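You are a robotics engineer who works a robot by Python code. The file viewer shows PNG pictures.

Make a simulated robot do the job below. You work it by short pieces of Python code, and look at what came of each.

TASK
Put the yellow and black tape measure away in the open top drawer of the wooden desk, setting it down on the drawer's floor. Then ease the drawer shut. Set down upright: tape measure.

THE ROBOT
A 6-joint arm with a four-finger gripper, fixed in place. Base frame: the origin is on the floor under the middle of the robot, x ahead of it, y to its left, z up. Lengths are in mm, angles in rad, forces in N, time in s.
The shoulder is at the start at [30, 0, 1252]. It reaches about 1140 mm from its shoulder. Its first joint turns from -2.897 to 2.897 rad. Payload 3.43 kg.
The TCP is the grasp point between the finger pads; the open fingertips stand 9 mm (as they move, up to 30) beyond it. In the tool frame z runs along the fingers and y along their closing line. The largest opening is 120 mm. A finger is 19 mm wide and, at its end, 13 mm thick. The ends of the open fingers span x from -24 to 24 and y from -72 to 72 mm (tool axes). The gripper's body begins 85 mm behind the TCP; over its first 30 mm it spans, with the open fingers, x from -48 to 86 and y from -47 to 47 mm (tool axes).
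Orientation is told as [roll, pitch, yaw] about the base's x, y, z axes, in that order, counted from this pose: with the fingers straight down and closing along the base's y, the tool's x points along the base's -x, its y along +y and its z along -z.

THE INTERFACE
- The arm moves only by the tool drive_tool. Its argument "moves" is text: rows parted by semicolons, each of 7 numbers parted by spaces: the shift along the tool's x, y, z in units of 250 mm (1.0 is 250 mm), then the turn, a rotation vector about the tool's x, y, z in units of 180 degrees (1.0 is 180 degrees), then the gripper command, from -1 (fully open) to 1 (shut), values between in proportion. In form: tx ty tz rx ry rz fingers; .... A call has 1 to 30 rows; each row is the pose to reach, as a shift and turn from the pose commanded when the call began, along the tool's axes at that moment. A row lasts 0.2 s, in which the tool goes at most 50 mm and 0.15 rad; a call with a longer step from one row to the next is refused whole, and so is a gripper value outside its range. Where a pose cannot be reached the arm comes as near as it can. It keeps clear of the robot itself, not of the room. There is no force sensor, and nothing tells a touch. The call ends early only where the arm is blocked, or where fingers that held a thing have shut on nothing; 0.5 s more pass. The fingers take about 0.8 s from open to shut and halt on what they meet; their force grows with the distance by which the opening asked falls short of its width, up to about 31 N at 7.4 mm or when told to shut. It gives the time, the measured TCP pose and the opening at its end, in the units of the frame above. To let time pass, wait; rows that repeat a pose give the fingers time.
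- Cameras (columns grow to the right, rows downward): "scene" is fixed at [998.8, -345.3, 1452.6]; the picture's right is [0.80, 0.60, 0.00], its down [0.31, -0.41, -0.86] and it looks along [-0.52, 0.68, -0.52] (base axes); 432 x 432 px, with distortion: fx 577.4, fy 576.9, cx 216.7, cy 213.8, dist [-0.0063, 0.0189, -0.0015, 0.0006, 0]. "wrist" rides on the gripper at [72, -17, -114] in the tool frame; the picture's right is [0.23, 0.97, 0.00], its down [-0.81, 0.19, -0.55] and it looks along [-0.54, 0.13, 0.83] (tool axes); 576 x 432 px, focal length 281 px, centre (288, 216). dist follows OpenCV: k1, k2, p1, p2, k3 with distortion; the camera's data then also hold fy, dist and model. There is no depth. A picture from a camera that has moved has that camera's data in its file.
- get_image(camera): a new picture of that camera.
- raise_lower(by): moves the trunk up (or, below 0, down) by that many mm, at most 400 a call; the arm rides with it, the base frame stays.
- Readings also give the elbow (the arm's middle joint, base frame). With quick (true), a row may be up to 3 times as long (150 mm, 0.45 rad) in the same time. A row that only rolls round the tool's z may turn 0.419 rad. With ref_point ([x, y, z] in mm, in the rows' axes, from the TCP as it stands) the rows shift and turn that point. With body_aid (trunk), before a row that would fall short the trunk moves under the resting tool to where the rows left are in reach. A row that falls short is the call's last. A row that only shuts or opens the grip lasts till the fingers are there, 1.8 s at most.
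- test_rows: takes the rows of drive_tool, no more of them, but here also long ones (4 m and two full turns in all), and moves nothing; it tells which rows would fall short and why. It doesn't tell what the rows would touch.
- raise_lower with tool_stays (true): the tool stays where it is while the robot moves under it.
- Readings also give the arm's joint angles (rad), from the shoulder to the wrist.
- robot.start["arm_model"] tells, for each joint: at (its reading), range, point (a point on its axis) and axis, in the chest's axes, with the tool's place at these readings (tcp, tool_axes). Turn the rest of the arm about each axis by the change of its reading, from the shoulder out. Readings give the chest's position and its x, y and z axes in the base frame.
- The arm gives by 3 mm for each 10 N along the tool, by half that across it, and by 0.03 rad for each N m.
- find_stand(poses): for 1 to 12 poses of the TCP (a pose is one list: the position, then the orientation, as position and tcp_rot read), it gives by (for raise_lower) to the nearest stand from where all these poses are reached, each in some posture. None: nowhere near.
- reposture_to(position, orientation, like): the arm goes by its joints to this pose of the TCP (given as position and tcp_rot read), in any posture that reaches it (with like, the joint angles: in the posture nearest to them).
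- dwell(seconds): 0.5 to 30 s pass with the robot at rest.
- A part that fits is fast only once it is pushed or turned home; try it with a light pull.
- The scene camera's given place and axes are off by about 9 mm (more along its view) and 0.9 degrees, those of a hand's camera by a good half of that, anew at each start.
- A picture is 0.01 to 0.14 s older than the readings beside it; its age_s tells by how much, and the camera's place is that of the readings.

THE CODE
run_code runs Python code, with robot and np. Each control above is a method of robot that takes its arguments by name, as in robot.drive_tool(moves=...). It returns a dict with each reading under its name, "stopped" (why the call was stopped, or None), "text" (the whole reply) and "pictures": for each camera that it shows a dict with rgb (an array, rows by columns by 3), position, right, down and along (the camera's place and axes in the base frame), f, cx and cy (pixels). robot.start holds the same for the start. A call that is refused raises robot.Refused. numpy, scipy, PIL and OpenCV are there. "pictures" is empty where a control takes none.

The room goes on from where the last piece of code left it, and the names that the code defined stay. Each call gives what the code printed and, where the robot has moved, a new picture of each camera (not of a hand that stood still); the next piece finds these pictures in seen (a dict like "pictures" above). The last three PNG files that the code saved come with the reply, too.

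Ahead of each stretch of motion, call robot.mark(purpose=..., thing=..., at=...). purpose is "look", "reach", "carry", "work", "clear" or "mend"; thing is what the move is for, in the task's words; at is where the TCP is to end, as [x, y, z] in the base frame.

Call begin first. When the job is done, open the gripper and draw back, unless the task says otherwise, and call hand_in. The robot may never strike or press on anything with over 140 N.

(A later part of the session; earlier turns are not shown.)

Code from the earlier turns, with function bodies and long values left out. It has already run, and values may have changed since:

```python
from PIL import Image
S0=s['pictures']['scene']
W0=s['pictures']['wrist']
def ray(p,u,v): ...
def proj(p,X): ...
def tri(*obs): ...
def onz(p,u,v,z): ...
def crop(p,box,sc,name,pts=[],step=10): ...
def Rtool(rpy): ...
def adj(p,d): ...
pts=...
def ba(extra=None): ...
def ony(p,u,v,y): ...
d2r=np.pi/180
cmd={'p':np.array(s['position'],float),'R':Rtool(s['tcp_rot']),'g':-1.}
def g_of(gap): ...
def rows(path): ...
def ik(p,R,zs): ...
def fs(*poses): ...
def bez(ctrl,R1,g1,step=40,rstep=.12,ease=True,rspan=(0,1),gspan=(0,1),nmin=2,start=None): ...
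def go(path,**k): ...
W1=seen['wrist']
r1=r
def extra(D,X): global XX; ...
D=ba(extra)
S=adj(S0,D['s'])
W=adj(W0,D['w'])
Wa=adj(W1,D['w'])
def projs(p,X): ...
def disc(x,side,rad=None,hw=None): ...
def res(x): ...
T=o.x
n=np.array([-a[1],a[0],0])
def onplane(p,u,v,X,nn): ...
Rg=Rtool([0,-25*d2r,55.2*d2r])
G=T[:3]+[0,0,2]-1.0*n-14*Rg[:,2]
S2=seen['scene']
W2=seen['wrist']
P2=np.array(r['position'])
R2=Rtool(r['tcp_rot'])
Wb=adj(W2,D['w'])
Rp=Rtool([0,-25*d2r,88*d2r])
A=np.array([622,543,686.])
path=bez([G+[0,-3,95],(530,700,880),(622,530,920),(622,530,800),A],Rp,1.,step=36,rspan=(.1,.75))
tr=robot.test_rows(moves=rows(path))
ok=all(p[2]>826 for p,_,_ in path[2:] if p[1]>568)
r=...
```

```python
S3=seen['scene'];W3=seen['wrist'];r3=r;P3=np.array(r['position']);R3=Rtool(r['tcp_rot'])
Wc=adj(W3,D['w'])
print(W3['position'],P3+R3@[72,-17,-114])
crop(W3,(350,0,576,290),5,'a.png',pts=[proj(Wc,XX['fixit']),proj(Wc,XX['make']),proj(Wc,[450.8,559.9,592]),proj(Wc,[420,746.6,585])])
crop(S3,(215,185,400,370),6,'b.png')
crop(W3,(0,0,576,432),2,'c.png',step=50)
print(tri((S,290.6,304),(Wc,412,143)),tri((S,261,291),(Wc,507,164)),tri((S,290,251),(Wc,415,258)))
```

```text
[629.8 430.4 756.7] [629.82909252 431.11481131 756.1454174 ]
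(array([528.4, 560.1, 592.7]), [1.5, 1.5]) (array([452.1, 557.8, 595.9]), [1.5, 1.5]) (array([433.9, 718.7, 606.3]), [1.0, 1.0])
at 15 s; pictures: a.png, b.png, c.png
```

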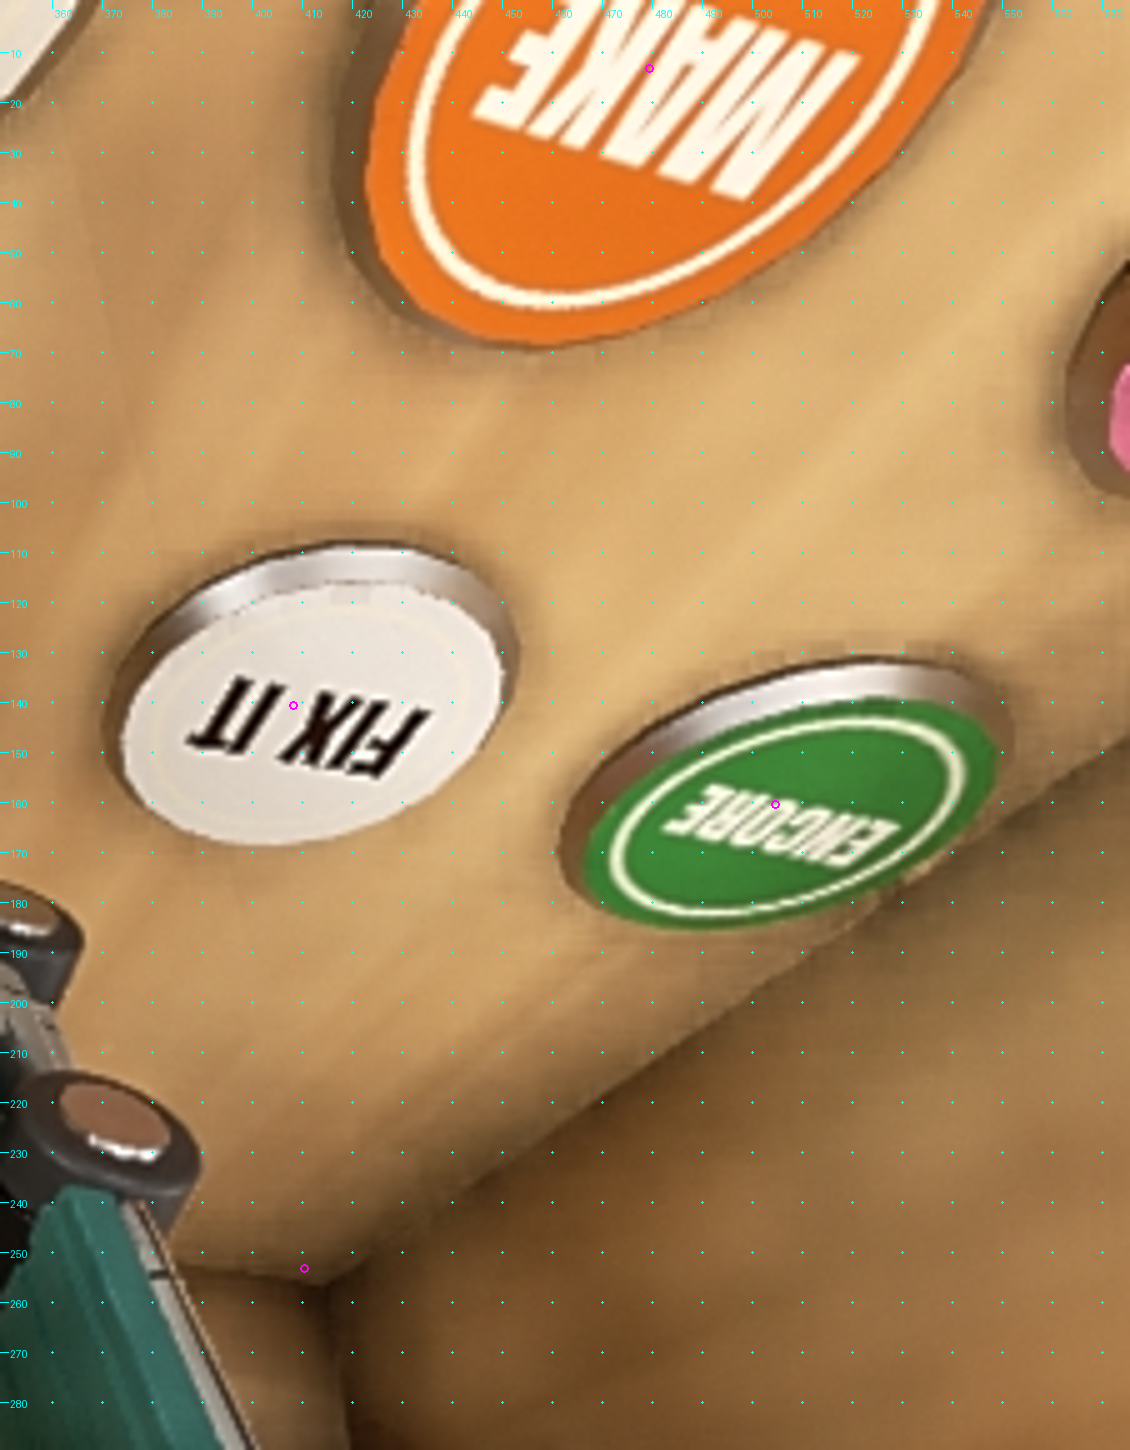

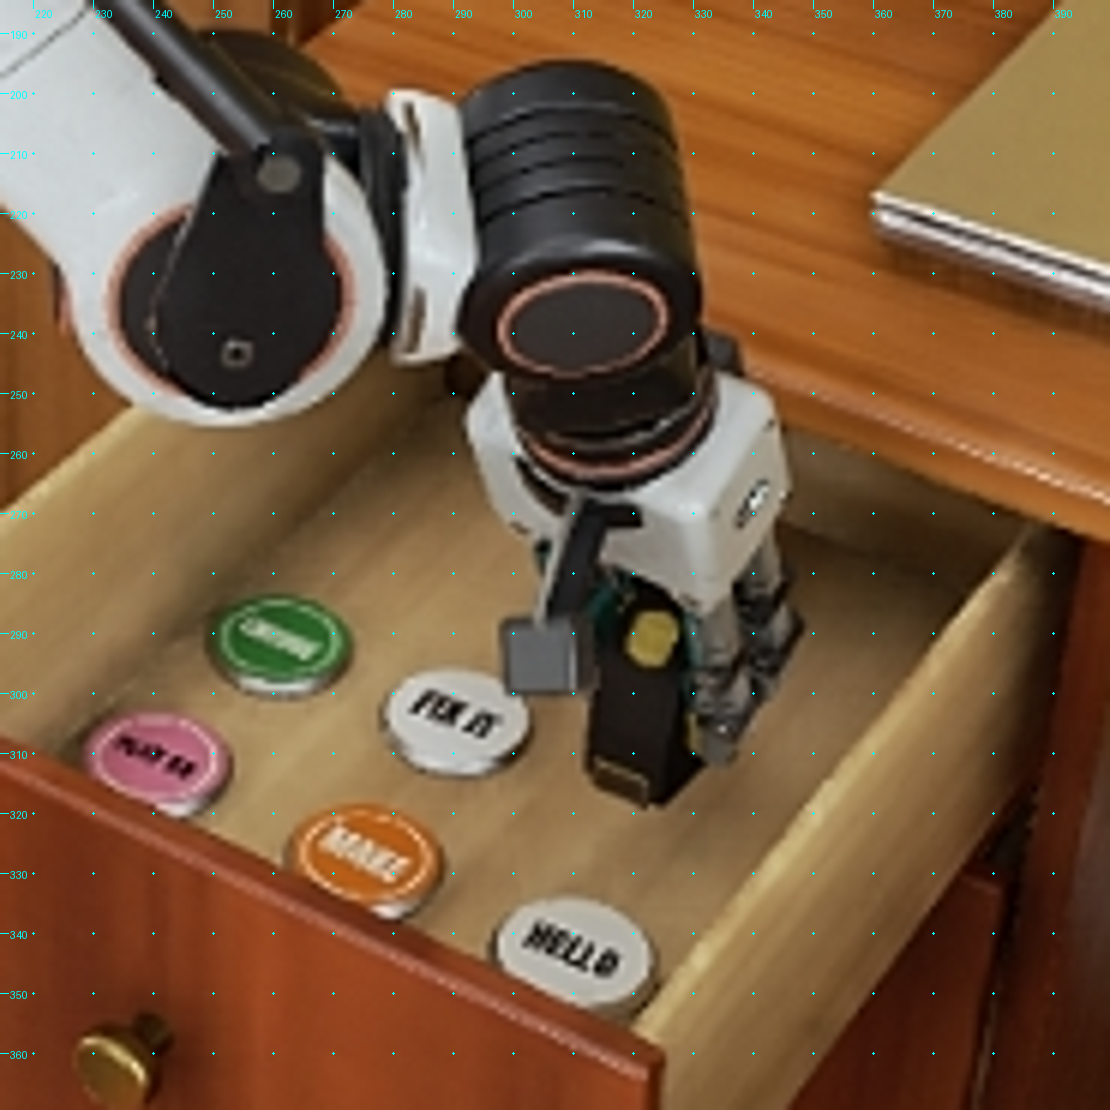

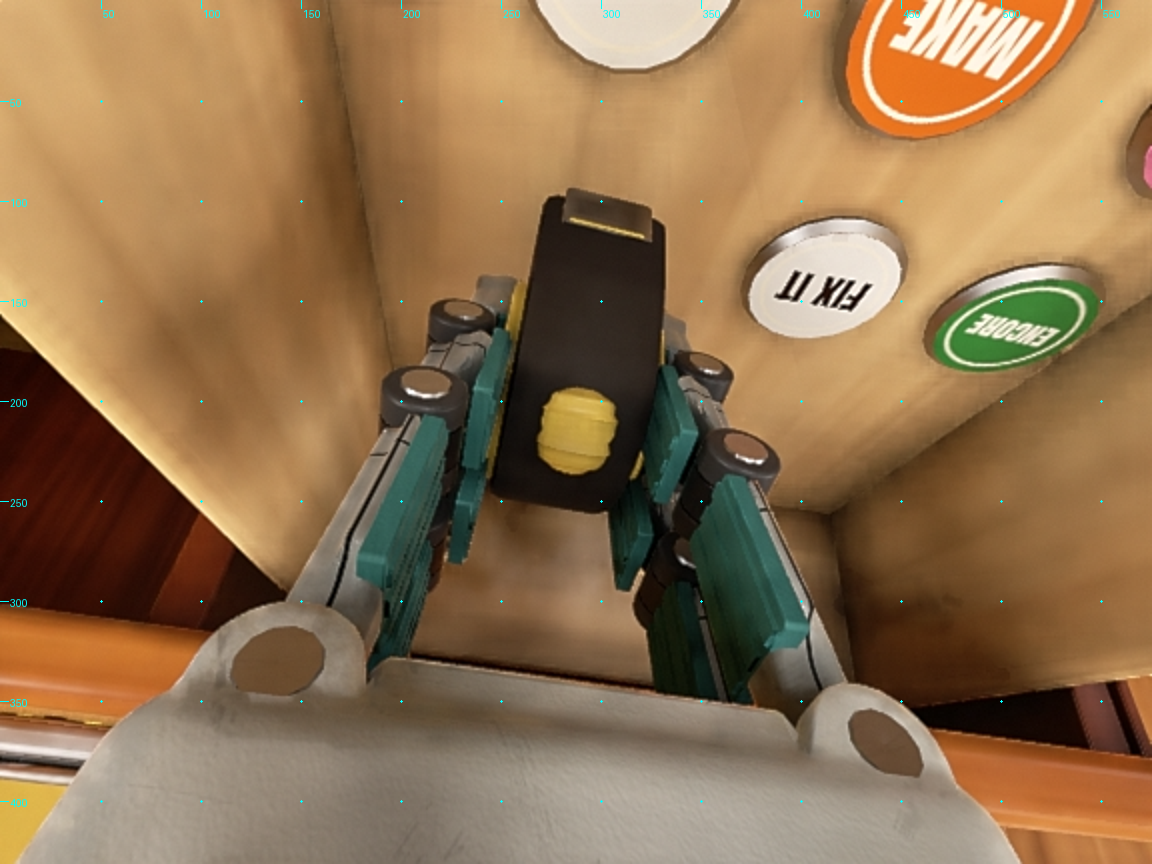

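```python
pts['fixit']=[(S0,'s',290.3,303.6),(W0,'w',209,269),(W3,'w',410.5,145)]
pts['make']=[(S0,'s',275.3,326.5),(W0,'w',177.7,266),(W3,'w',482,19)]
pts['green']=[(S0,'s',261,290.6),(W3,'w',505.5,164.5)]
pts['hello'][0]=(S0,'s',310,342.5)
pts['back']=[(S0,'s',357,124),(W2,'w',458,314)]
pts['btn3']=[(S3,'s',323.5,291),(W3,'w',289,215)]
pts['tab3']=[(S3,'s',318,312.3),(W3,'w',303,114)]
pts['tab'][0]=(S0,'s',317.3,184.8)
def extra2(D,X):
    r=extra(D,X)
    r+=list((R3.T@(X['btn3']-P3)-R2.T@(X['button']-P2))/1.5)+list((R3.T@(X['tab3']-P3)-R2.T@(X['tab']-P2))/1.5)
    r+=[(X['green'][2]-X['fixit'][2])/.7]
    return r
D=ba(extra2)
S=adj(S0,D['s']);W=adj(W0,D['w']);Wa=adj(W1,D['w']);Wb=adj(W2,D['w']);Wc=adj(W3,D['w'])
def onx(p,u,v,x):
    o,r=ray(p,u,v);return (o+r*(x-o[0])/r[0]).round(1)
for z in (584,587,590,593):
    c=XX['fixit']
    print(z,'rim r',[round(float(np.linalg.norm((onz(Wc,*uv,z)-c)[:2])),1) for uv in ((420,107.5),(390,116.5),(370,145),(453.3,130))],'right',onz(Wc,167,30,z),onz(Wc,190,150,z),onz(W,213,307.5,z),'left',onz(Wc,570,151,z),onz(Wc,460,227,z),onz(S,228,305,z),'back',onz(Wc,414,256.5,z),onz(S,376,283,z))
    print('   top r',[round(float(np.linalg.norm((onz(Wc,*uv,z+5)-c)[:2])),1) for uv in ((420,115.5),(403,168.5),(373.5,148),(450,133))])
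print('hello edge',onz(Wc,315,35,592))
print('desk edge',[ony(Wc,*uv,613) for uv in ((50,308),(50,353),(550,377),(550,407))])
print('tape bottom',ony(S,324,318.8,XX['tab3'][1]+3), 'tab bottom',ony(Wc,304,98,XX['tab3'][1]))
```

```text
cost 11.022842451640088 S [ 2.36090e+00  1.82200e+00  1.69547e+01 -7.80000e-03  5.10000e-03
  1.67000e-02] W [ 1.2244e+00  4.0090e-01 -5.0884e+00 -8.6000e-03  4.7000e-03 -2.7000e-03]
corner [359.4 613.5 753.5] [[-0.5, 0.3], [0.3, 0.4]]
hello [622.5 476.9 596.6] [[-0.1, -0.0], [0.0, 0.2]]
make [539.  477.9 596.5] [[-0.0, -0.5], [0.0, -0.1], [-0.0, -0.1]]
fixit [528.4 561.  596.7] [[0.4, -0.3], [-0.1, -0.6], [-0.0, -0.1]]
tab [456.1 793.7 771.9] [[-0.1, -0.1], [0.3, 0.4], [-0.1, -0.0]]
button [463.6 805.3 820.5] [[0.0, -0.0], [0.0, 0.1]]
lap1 [607.6 705.8 780.6] [[0.4, 0.1], [0.1, -0.1]]
lap2 [606.9 927.4 780.4] [[-0.4, 0.1], [-0.2, 0.4]]
cap [ 517.3 1168.2  893.6] [[0.0, 0.3], [0.1, 0.2]]
redpen [ 482.3 1133.4  902.7] [[0.1, 0.3], [0.1, 0.2]]
bluepen [ 515.3 1116.6  903.5] [[0.0, 0.0], [0.0, 0.0]]
tipA [406.6 819.4 865.7] [[0.7, 0.2], [0.2, -0.0]]
green [450.6 560.7 596.7] [[0.1, -0.1], [0.0, -0.0]]
back [ 358.5 1234.   756.5] [[-0.2, -0.6], [-0.2, -0.2]]
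btn3 [617.1 527.  696.8] [[-0.4, -0.3], [-0.1, -0.1]]
tab3 [617.3 513.3 648.5] [[0.1, 0.3], [0.1, -0.0]]
584 rim r [23.0, 22.9, 29.4, 31.5] right [702.9 525.4 584. ] [701.7 627.6 584. ] [709.3 585.5 584. ] left [404.8 546.3 584. ] [403.7 669.8 584. ] [409.2 487.1 584. ] back [406.8 759.3 584. ] [648.7 755.5 584. ]
   top r [20.3, 34.9, 26.7, 27.9]
587 rim r [25.2, 25.1, 28.9, 30.2] right [701.6 523.7 587. ] [700.4 624.2 587. ] [705.3 585.8 587. ] left [408.6 544.2 587. ] [407.5 665.7 587. ] [411.3 484.2 587. ] back [410.6 753.6 587. ] [649.9 751.6 587. ]
   top r [22.6, 31.5, 26.3, 26.8]
590 rim r [27.5, 27.4, 28.7, 29.3] right [700.4 522.  590. ] [699.2 620.7 590. ] [701.3 586.1 590. ] left [412.5 542.2 590. ] [411.4 661.5 590. ] [413.3 481.4 590. ] back [414.4 747.9 590. ] [651.1 747.8 590. ]
   top r [24.9, 28.0, 26.2, 26.2]
593 rim r [29.8, 29.7, 28.7, 28.6] right [699.1 520.3 593. ] [697.9 617.3 593. ] [697.2 586.4 593. ] left [416.3 540.1 593. ] [415.2 657.3 593. ] [415.4 478.5 593. ] back [418.2 742.3 593. ] [652.3 744.  593. ]
   top r [27.4, 24.6, 26.5, 26.0]
hello edge [616.4 505.  592. ]
desk edge [array([738.2, 613. , 733.2]), array([726.9, 613. , 755.4]), array([416.2, 613. , 735.1]), array([424. , 613. , 752.9])]
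tape bottom [630.4 516.3 636.4] tab bottom [617.7 513.3 636.5]
at 15 s; pictures: none, as the robot has not moved
```

```python
B=cmd['p']+[1,19,-43.5]
robot.mark(purpose='carry',thing='tape measure',at=[float(v) for v in B])
path=bez([B+[0,0,28],B+[0,0,5]],Rp,1.,step=14)+[(B+[0,0,2],Rp,1.),(B,Rp,1.)]
r=go(path)
```

```text
t: 17.0
position: [621.6, 562.1, 642.0]
tcp_rot: [-0.002, -0.437, 1.53]
finger_gap: 31.9
joint angles: [-0.663, 1.262, 0.0, 2.45, 0.342, 1.288, -0.915]
elbow: [343.0, 244.0, 1163.1]
joints allow a turn about the tool's z of: [3.84, -2.094]
trunk travel left (down, up): [-22.0, 518.0]
chest position: [3.1, 3.8, 1033.9]
chest axes: [[1.0, 0.0, -0.0037], [0.0, 1.0, -0.0033], [0.0037, 0.0033, 1.0]]
cmd [623.  562.  642.5] err [-1.4  0.1 -0.5]
at 17 s; pictures: scene, wrist
```

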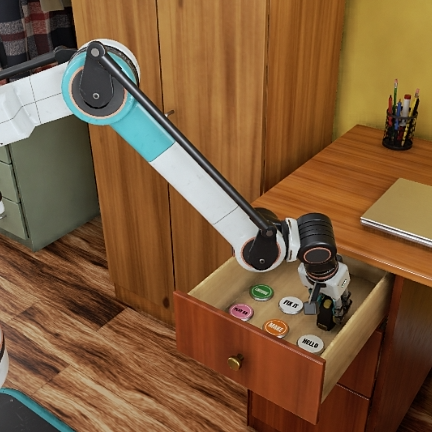

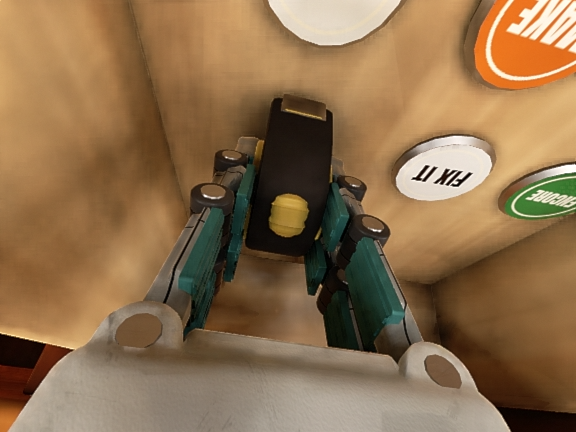

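```python
W4=seen['wrist'];Wd=adj(W4,D['w']);r4=r
def textc(p,box):
    x0,y0,x1,y1=box;g=p['rgb'][y0:y1,x0:x1].astype(float).mean(2);m=g<70
    ys,xs=np.nonzero(m);return xs.mean()+x0,ys.mean()+y0
c3=textc(W3,(385,130,438,158));c4=textc(W4,(405,158,478,192));print(c3,c4,tri((Wc,*c3),(Wd,*c4)),tri((S,290.3,303.6),(Wd,*c4)),proj(Wd,XX['fixit']))
for z in (589,591.5,594): print(z,onz(Wd,137,40,z),onz(Wd,172,160,z),onz(Wd,434,285,z))
im=np.hstack([w['rgb'][70:270,230:370] for w in (W2,W3,W4)])
Image.fromarray(im).resize((im.shape[1]*4,im.shape[0]*4),Image.BICUBIC).save('a.png')
```

```text
(np.float64(411.356783919598), np.float64(145.37688442211055)) (np.float64(440.62886597938143), np.float64(175.4192439862543)) (array([527.3, 562.2, 596.1]), [0.4, 0.4]) (array([526.7, 563. , 594.6]), [0.8, 0.8]) [440.90296438 174.21903589]
589 [701.4 524.4 589. ] [699.8 605.5 589. ] [404.1 754.4 589. ]
591.5 [700.  522.8 591.5] [698.5 602.4 591.5] [408.6 748.4 591.5]
594 [698.7 521.2 594. ] [697.2 599.2 594. ] [413.  742.3 594. ]
at 17 s; pictures: a.png
```

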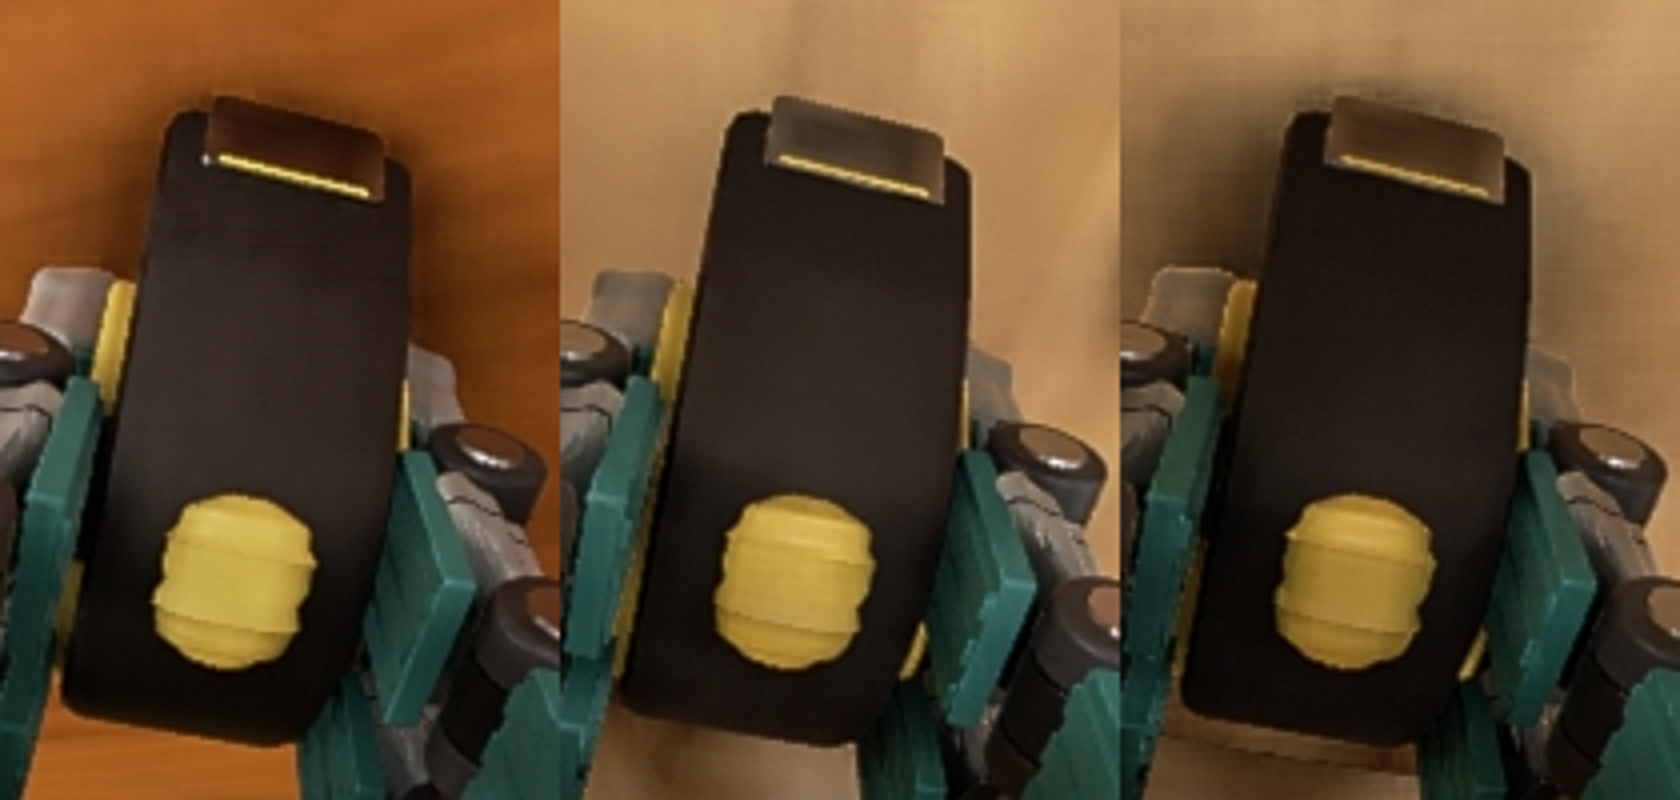

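```python
B=cmd['p']+[0,0,-3.2]
robot.mark(purpose='carry',thing='tape measure',at=[float(v) for v in B])
r=go([(B,Rp,1.)])
# drawer front geometry from the start picture
for z in (715,720,725,730):
    print(z,onz(S,173.5,292.5,z),onz(S,322.5,364.5,z),'inner',onz(S,176,290,z),onz(S,325,360,z))
print('side top',onx(S,187.5,293.5,412),onx(S,267,229,412),onx(S,322,355,703),onx(S,387,272,703),onx(Wc,0,158,703),onx(Wc,140,296,703),onx(Wc,470,352,410),onx(Wc,560,341,410))
print('lower drawer',[onx(S,*uv,721) for uv in ((381.5,332),(369.5,398.5),(322.5,364.5),(315.5,424.5))], [onx(W,*uv,396) for uv in ((238,232),(244,211))])
crop(S0,(290,255,420,432),7,'a.png')
crop(W0,(215,140,290,280),9,'b.png')
```

```text
t: 17.7
position: [620.7, 561.2, 640.8]
tcp_rot: [-0.001, -0.437, 1.53]
finger_gap: 31.9
joint angles: [-0.663, 1.265, 0.0, 2.452, 0.342, 1.288, -0.915]
elbow: [341.8, 247.4, 1160.6]
joints allow a turn about the tool's z of: [3.84, -2.094]
trunk travel left (down, up): [-22.0, 518.0]
chest position: [2.9, 3.7, 1033.9]
chest axes: [[1.0, 0.0, -0.0035], [0.0, 1.0, -0.0032], [0.0035, 0.0032, 1.0]]
cmd [623.  562.  639.3] err [-2.3 -0.8  1.5]
715 [388.8 330.  715. ] [716.6 329.6 715. ] inner [387.8 338.9 715. ] [715.3 341.3 715. ]
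720 [393.  325.5 720. ] [718.5 325.  720. ] inner [392.  334.3 720. ] [717.2 336.7 720. ]
725 [397.1 320.9 725. ] [720.4 320.5 725. ] inner [396.2 329.7 725. ] [719.1 332.  725. ]
730 [401.3 316.4 730. ] [722.3 315.9 730. ] inner [400.3 325.1 730. ] [721.  327.4 730. ]
side top [412.  345.2 713.4] [412.  640.4 709. ] [703.  355.2 708.1] [703.  643.2 710.1] [703.  498.4 712.6] [703.  642.5 713.4] [410.  689.  712.5] [410.  602.5 712.9]
lower drawer [array([721. , 619.9, 570.3]), array([721. , 622.6, 357.9]), array([721. , 319.1, 726.5]), array([721. , 319.5, 575.1])] [array([396. , 620.6, 583.2]), array([396. , 623.2, 484.3])]
at 18 s; pictures: scene, wrist, a.png, b.png
```

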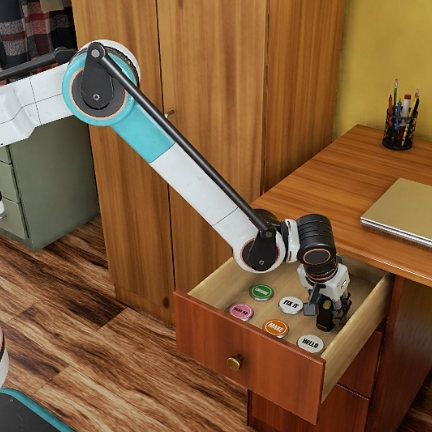

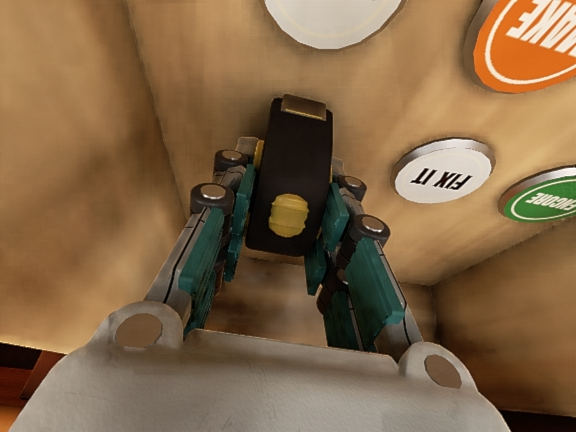

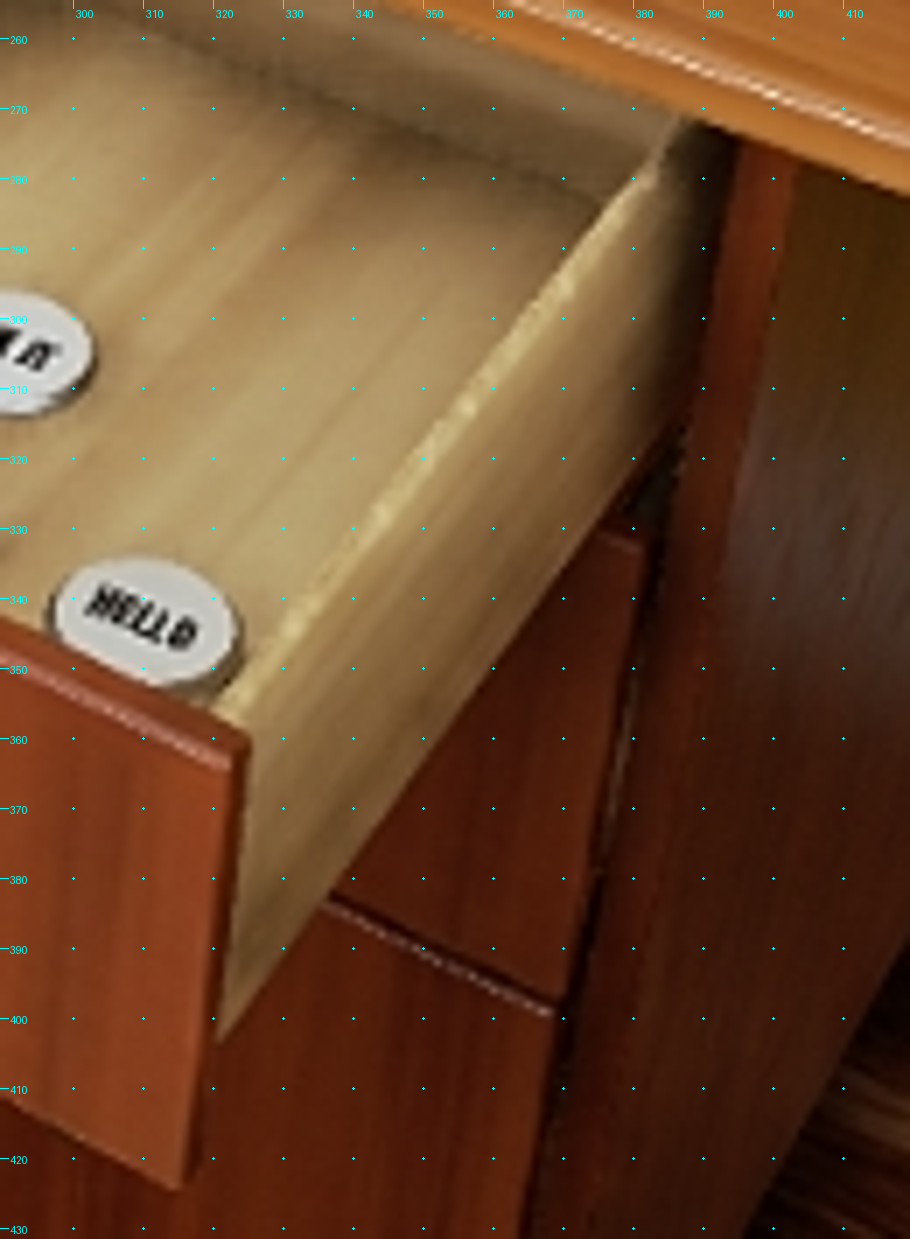

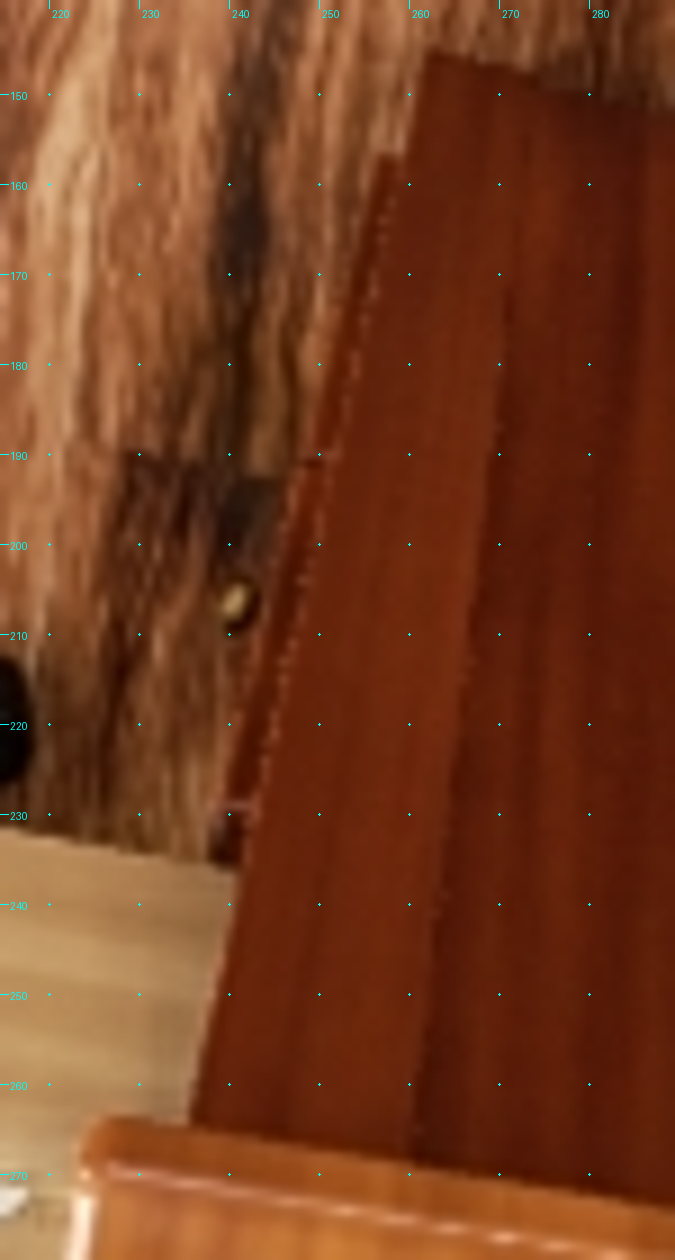

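```python
Rq=Rtool([0,-35*d2r,90*d2r]);Q=np.array([600,262,697.])
zt=Rp[:,2]
op=[(B+[0,0,.7],Rp,g_of(44)),(B+[0,0,1.2],Rp,g_of(62)),(B+[0,0,1.2],Rp,g_of(62))]
op=[(B,Rp,g_of(62))]
out=bez([B-130*zt,(628,420,820),(628,260,890),(605,240,790),Q],Rq,g_of(14),step=38,rspan=(.45,1),gspan=(.4,.9),start=op[-1])
def hand(p,R):
    L=[[x,y,z] for x in(-26,26) for y in(-50,50) for z in np.arange(-85,31,5)]+[[x,y,z] for x in np.arange(-48,100,8) for y in(-47,47) for z in(-85,-115,-140)]
    return p+np.array(L)@R.T
def dbox(X,lo,hi): return np.linalg.norm(np.maximum(0,np.maximum(np.array(lo)-X,X-np.array(hi))),axis=1).min()
for p,R,g in out:
    X=hand(p,R);print(p.round(),round(60*(1-g)),[float(v) for v in ik(p,R,1034)],round(dbox(X,(395,320,575),(722,338,727))),round(dbox(X,(699,338,580),(708,750,713))))
print(robot.test_rows(moves=rows(op+out))['text'])
```

```text
[623. 554. 655.] 62 [1.24, 2.44, 662.0] 70 25
[623. 543. 675.] 62 [1.19, 2.44, 651.0] 67 25
[623. 528. 697.] 62 [1.14, 2.43, 638.0] 63 25
[623. 509. 721.] 62 [1.07, 2.43, 623.0] 56 25
[623. 486. 745.] 62 [1.01, 2.43, 608.0] 59 26
[624. 459. 767.] 62 [0.95, 2.43, 592.0] 77 30
[624. 429. 788.] 60 [0.89, 2.42, 575.0] 81 44
[624. 396. 805.] 52 [0.83, 2.43, 558.0] 61 59
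[623. 361. 817.] 45 [0.79, 2.45, 540.0] 52 70
[620. 325. 821.] 38 [0.76, 2.48, 524.0] 55 78
[616. 291. 813.] 31 [0.76, 2.52, 508.0] 59 89
[611. 267. 791.] 24 [0.79, 2.59, 498.0] 54 83
[607. 257. 763.] 18 [0.85, 2.66, 494.0] 35 72
[603. 256. 737.] 14 [0.91, 2.72, 495.0] 25 65
[601. 259. 714.] 14 [0.96, 2.76, 498.0] 23 63
[600. 262. 697.] 14 [1.01, 2.79, 502.0] 19 62
every row is in reach
at 18 s; pictures: scene, wrist
```

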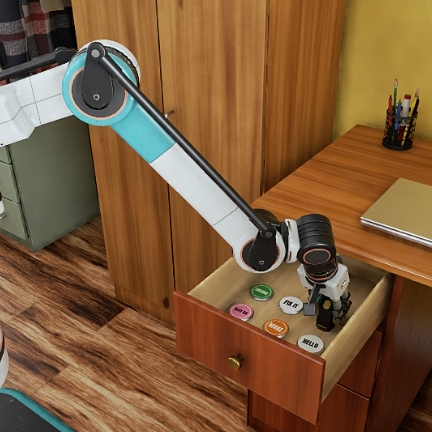

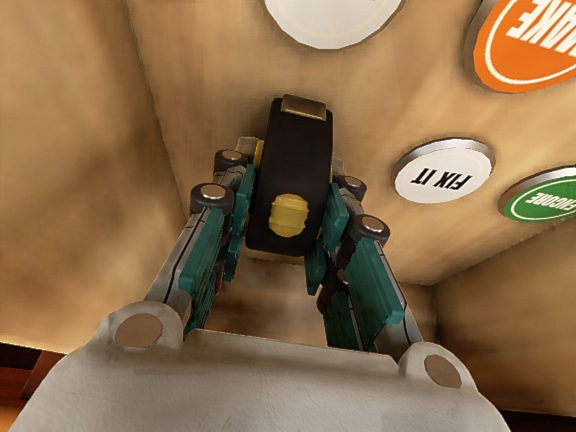

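```python
E=np.array([623,490,748.])
robot.mark(purpose='clear',thing='tape measure',at=[float(v) for v in E])
path=op+bez([B-75*zt,E],Rp,g_of(62),step=32,start=op[-1])
r=go(path)
```

```text
t: 19.9
position: [621.1, 491.3, 748.3]
tcp_rot: [0.001, -0.438, 1.536]
finger_gap: 61.4
joint angles: [-0.583, 0.993, 0.0, 2.426, 0.365, 1.321, -0.998]
elbow: [323.7, 192.3, 1262.7]
joints allow a turn about the tool's z of: [4.014, -1.92]
trunk travel left (down, up): [-22.0, 518.0]
chest position: [2.6, 2.3, 1034.5]
chest axes: [[1.0, 0.0001, -0.0032], [-0.0001, 1.0, -0.0026], [0.0032, 0.0026, 1.0]]
cmd [623. 490. 748.] err [-1.9  1.3  0.3]
at 20 s; pictures: scene, wrist
```

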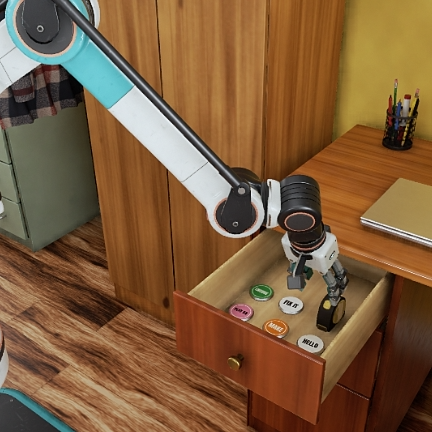

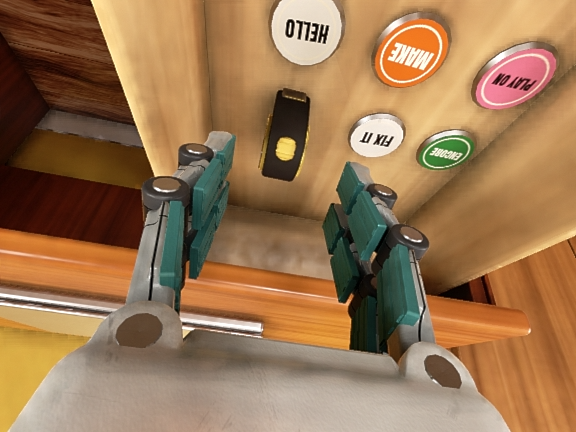

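```python
W5=seen['wrist'];S5=seen['scene']
out=bez([(626,420,810),(626,270,872),(605,240,790),Q],Rq,g_of(14),step=40,rspan=(.25,1),gspan=(0,.8))
cl=[round(dbox(hand(p,R),(395,320,575),(722,338,727))) for p,R,g in out];print(cl)
tr=robot.test_rows(moves=rows(out));print(tr['text'])
if min(cl)>15 and 'would fall short' not in tr['text']:
    robot.mark(purpose='reach',thing='top drawer',at=[float(v) for v in Q])
    r=go(out)
```

```text
[71, 85, 78, 58, 51, 53, 59, 41, 26, 23, 19]
every row is in reach
t: 22.6
position: [597.1, 262.3, 698.1]
tcp_rot: [-0.001, -0.614, 1.567]
finger_gap: 15.4
joint angles: [-0.213, 0.997, 0.0, 2.806, 0.604, 1.443, -1.396]
elbow: [371.4, 74.5, 1260.8]
joints allow a turn about the tool's z of: [4.363, -1.571]
trunk travel left (down, up): [-22.0, 518.0]
chest position: [4.2, 0.8, 1036.7]
chest axes: [[1.0, -0.0001, -0.0035], [0.0001, 1.0, -0.0015], [0.0035, 0.0015, 1.0]]
cmd [600. 262. 697.] err [-2.9  0.3  1.1]
at 23 s; pictures: scene, wrist
```

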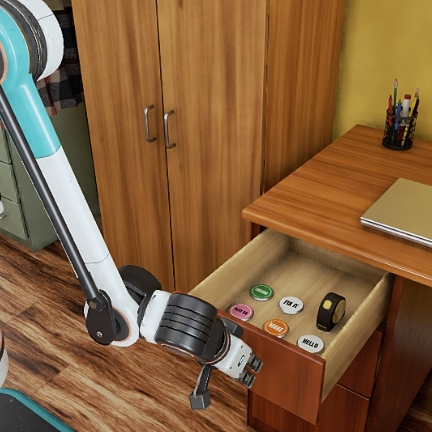

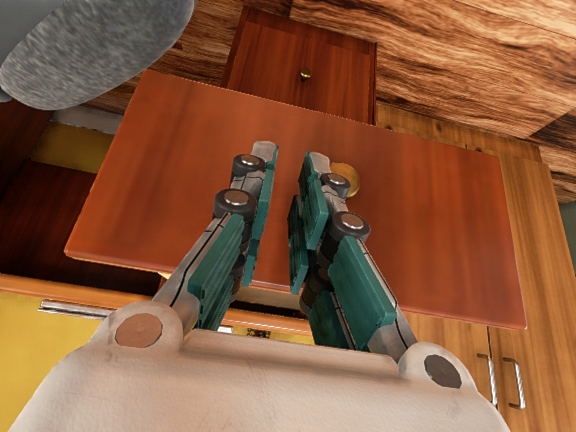

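```python
W6=seen['wrist'];S6=seen['scene'];We=adj(W6,D['w']);r6=r
print('TR',tri((S,323,364),(We,64,253)),'BR',tri((S,315.5,424.5),(We,146,68.5)),'TL',tri((S,173.3,292),(We,526.5,327)),'BL',tri((S,177,353),(We,499,156)))
print('grey thing',[onz(We,190,10,z) for z in (600,300,0)])
print('pedestal foot',onz(We,244,5,0),onz(We,377,42,0))
crop(W6,(200,0,420,230),5,'a.png')
for y in (283,400,500,585): print(ik([600,y,697],Rq,1036))
```

```text
TR (array([719. , 323.4, 725.7]), [2.1, 2.1]) BR (array([718.7, 325.2, 570.6]), [1.9, 1.9]) TL (array([396.7, 321.1, 726. ]), [0.2, 0.2]) BL (array([417.6, 300.1, 592.7]), [2.2, 2.2])
grey thing [array([665.4, 246.4, 600. ]), array([771.7, 470.5, 300. ]), array([878. , 694.7,   0. ])]
pedestal foot [734.2 641.1   0. ] [368.8 636.2   0. ]
(np.float64(1.01), np.float64(2.78), 507)
(np.float64(1.05), np.float64(2.7), 545)
(np.float64(1.11), np.float64(2.59), 591)
(np.float64(1.18), np.float64(2.47), 639)
at 23 s; pictures: a.png
```

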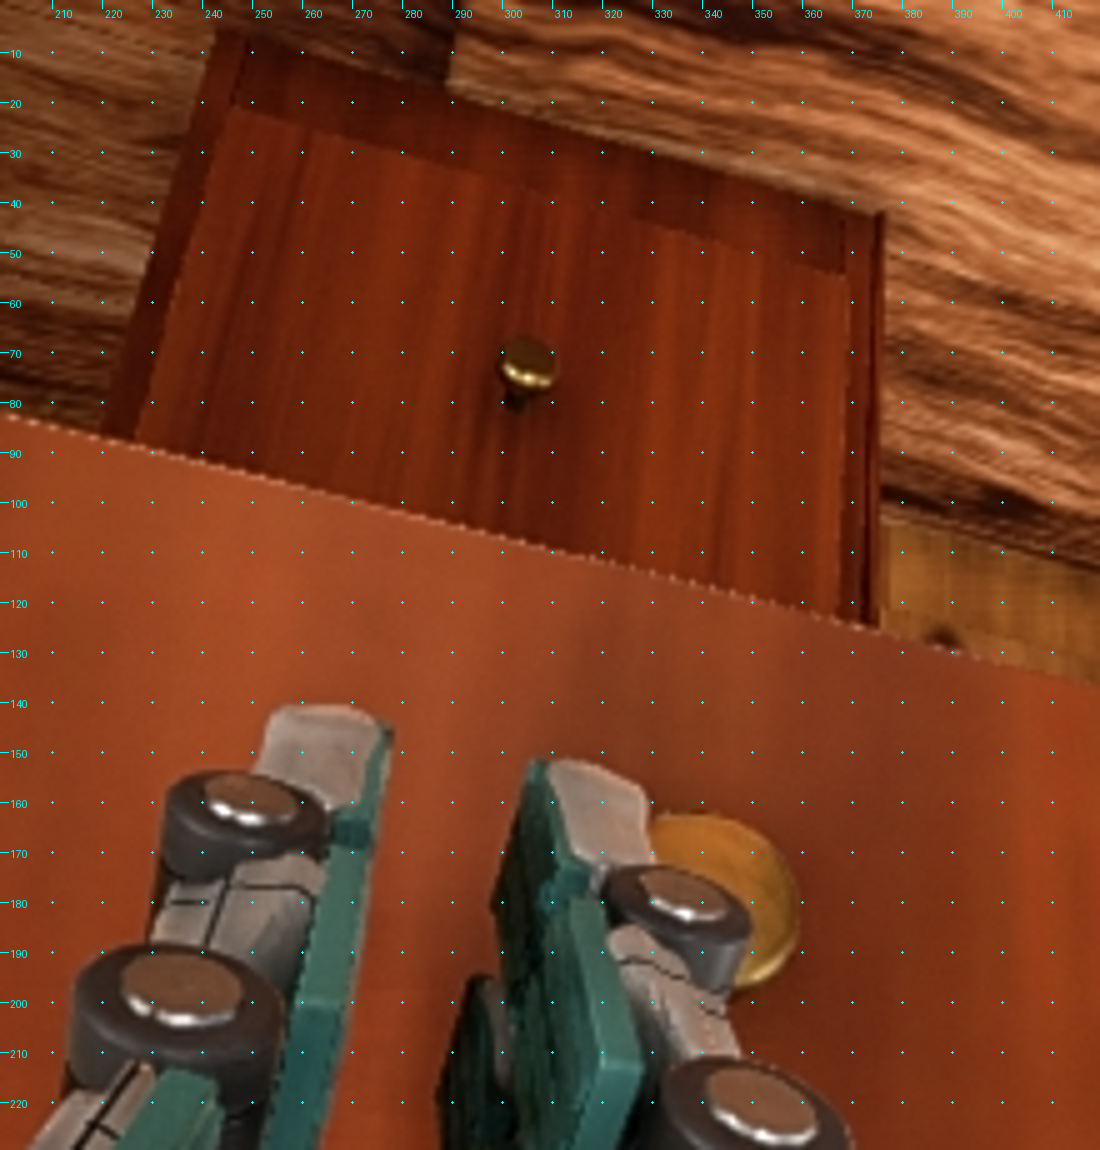

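```python
st=np.array([6,6,6,5,6,8,10,12]+[13]*16+[12,10,8,6,4,3.]);st*=310/st.sum()
path=[(Q+[0,y,0],Rq,cmd['g']) for y in np.cumsum(st)]
tr=robot.test_rows(moves=rows(path));print(len(path),tr['text'])
if 'would fall short' not in tr['text']:
    robot.mark(purpose='work',thing='top drawer',at=[600,586,697])
    r=go(path)
```

```text
30 every row is in reach
t: 28.8
position: [599.1, 570.0, 697.4]
tcp_rot: [0.002, -0.605, 1.569]
finger_gap: 13.9
joint angles: [-0.649, 1.143, 0.0, 2.494, 0.504, 1.218, -1.014]
elbow: [331.6, 226.5, 1207.4]
joints allow a turn about the tool's z of: [4.014, -1.92]
trunk travel left (down, up): [-22.0, 518.0]
chest position: [3.5, 3.1, 1035.0]
chest axes: [[1.0, 0.0, -0.0033], [0.0, 1.0, -0.0027], [0.0033, 0.0027, 1.0]]
cmd [600. 572. 697.] err [-0.9 -2.   0.4]
at 29 s; pictures: scene, wrist
```

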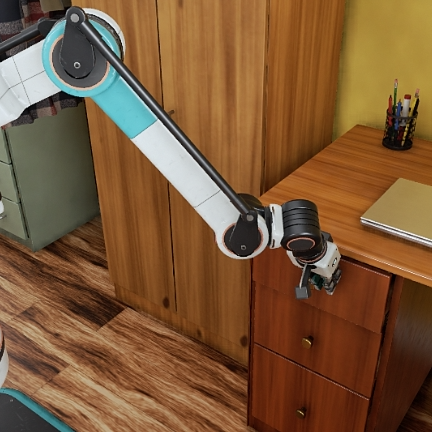

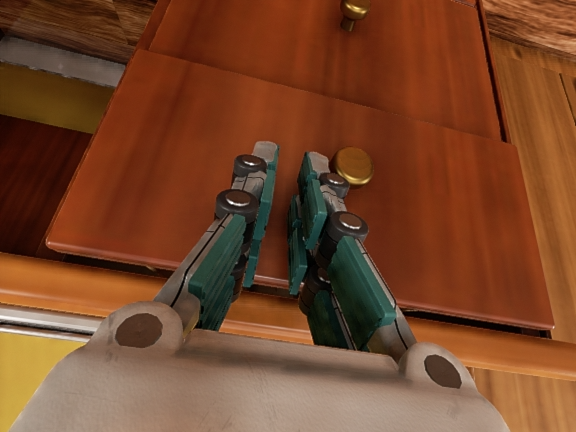

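```python
W7=seen['wrist'];S7=seen['scene'];Wf=adj(W7,D['w']);r7=r
crop(W7,(115,15,185,80),12,'a.png')
crop(W7,(470,105,540,170),12,'b.png')
crop(S7,(240,240,410,410),6,'c.png')
print('top drawer',onx(Wf,135.5,48,719),onx(Wf,515,144,396.5),onx(Wf,45,246,719),onx(Wf,554,329,396.5))
print('below',onx(Wf,149,50,719),onx(Wf,501,141,396.5))
```

```text
top drawer [719.  611.6 575.8] [396.5 610.3 573.8] [719.  614.3 727. ] [396.5 609.9 727.7]
below [719.  627.7 557.5] [396.5 622.2 562. ]
at 29 s; pictures: a.png, b.png, c.png
```

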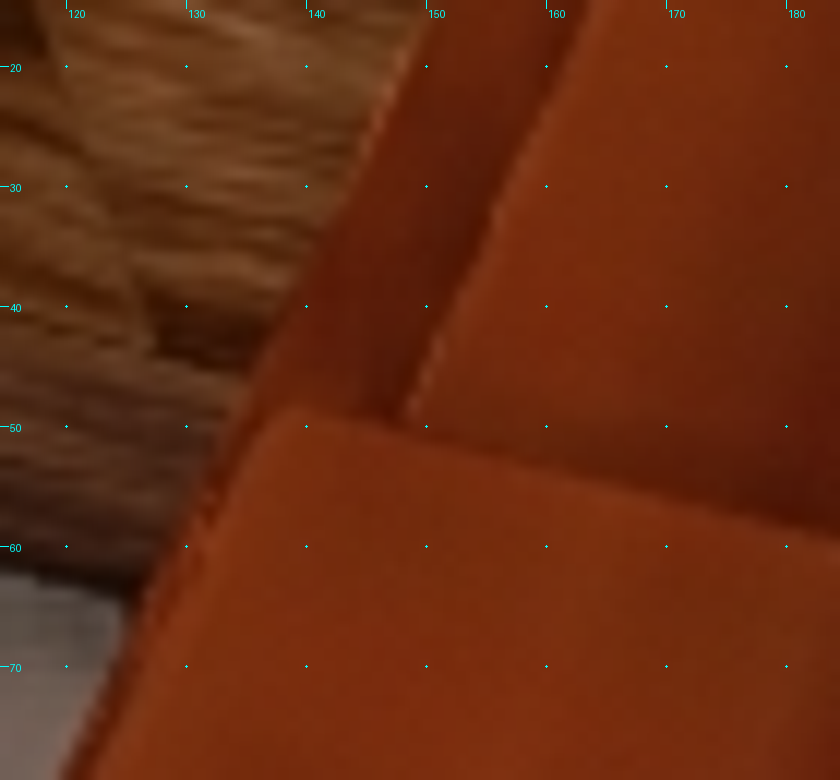

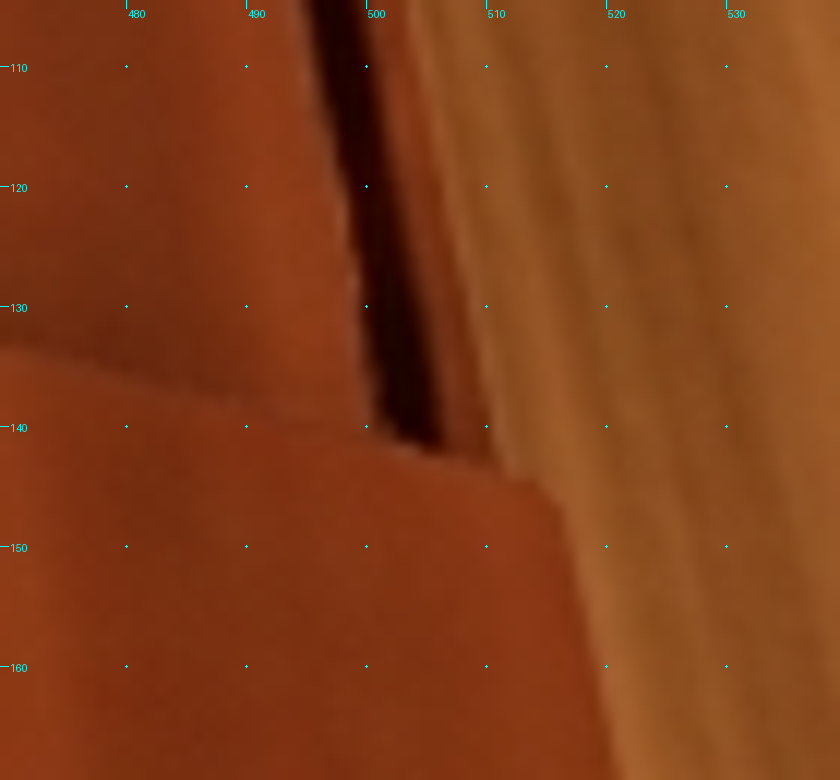

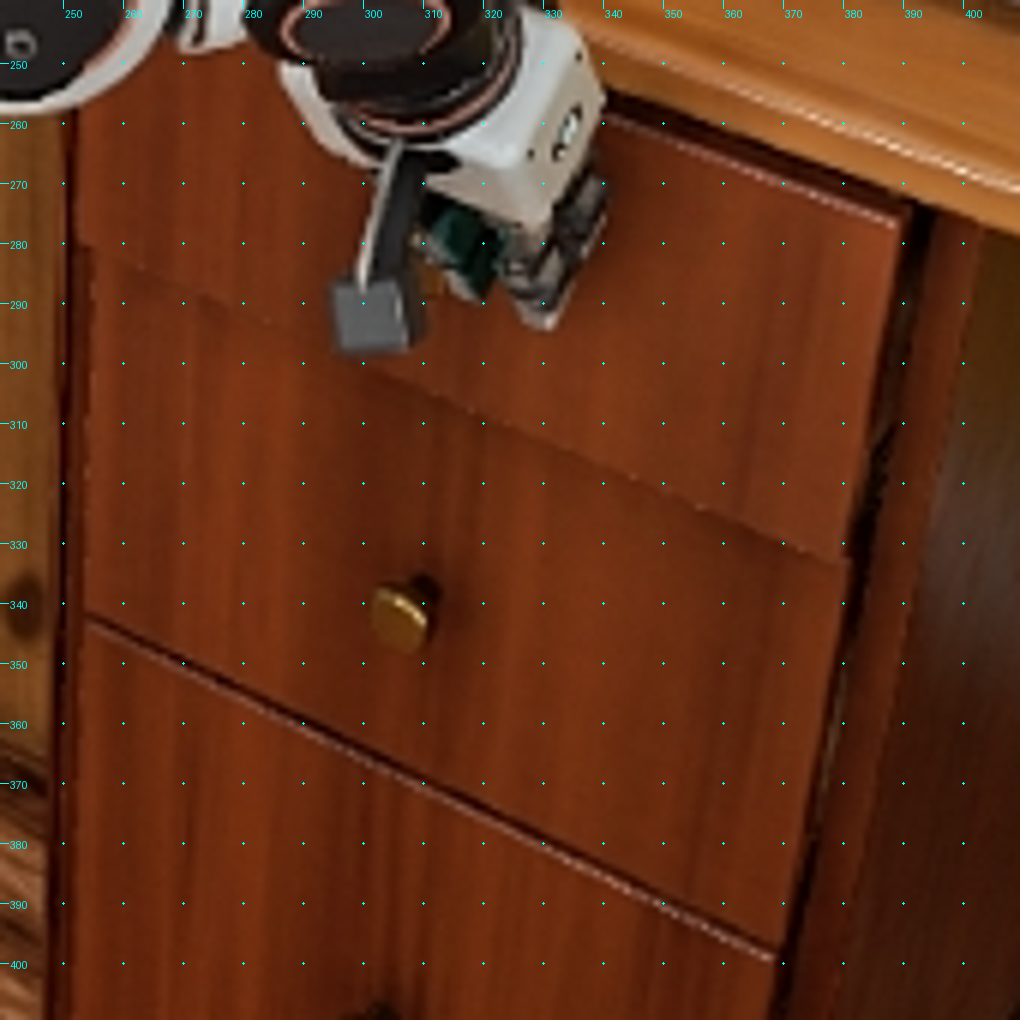

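```python
p0=cmd['p'].copy()
robot.mark(purpose='work',thing='top drawer',at=[600,587,697])
r=go([(p0+[0,y,0],Rq,cmd['g']) for y in (3,6.5,9.5,12,13.7,15)])
W8=robot.get_image(camera='wrist')['pictures']['wrist'];S8=robot.get_image(camera='scene')['pictures']['scene']
crop(W8,(115,15,185,80),10,'a.png')
crop(W8,(470,105,540,170),10,'b.png')
crop(S8,(240,240,410,410),6,'c.png')
```

```text
t: 30.2
position: [598.3, 582.5, 698.3]
tcp_rot: [0.004, -0.605, 1.568]
finger_gap: 13.9
joint angles: [-0.665, 1.157, 0.0, 2.475, 0.499, 1.211, -0.998]
elbow: [331.3, 236.9, 1204.0]
joints allow a turn about the tool's z of: [4.014, -1.92]
trunk travel left (down, up): [-22.0, 518.0]
chest position: [4.0, 1.9, 1035.2]
chest axes: [[1.0, -0.0004, -0.003], [0.0004, 1.0, -0.0019], [0.003, 0.0019, 1.0]]
cmd [600. 587. 697.] err [-1.7 -4.5  1.3]
at 30 s; pictures: scene, wrist, a.png, b.png, c.png
```

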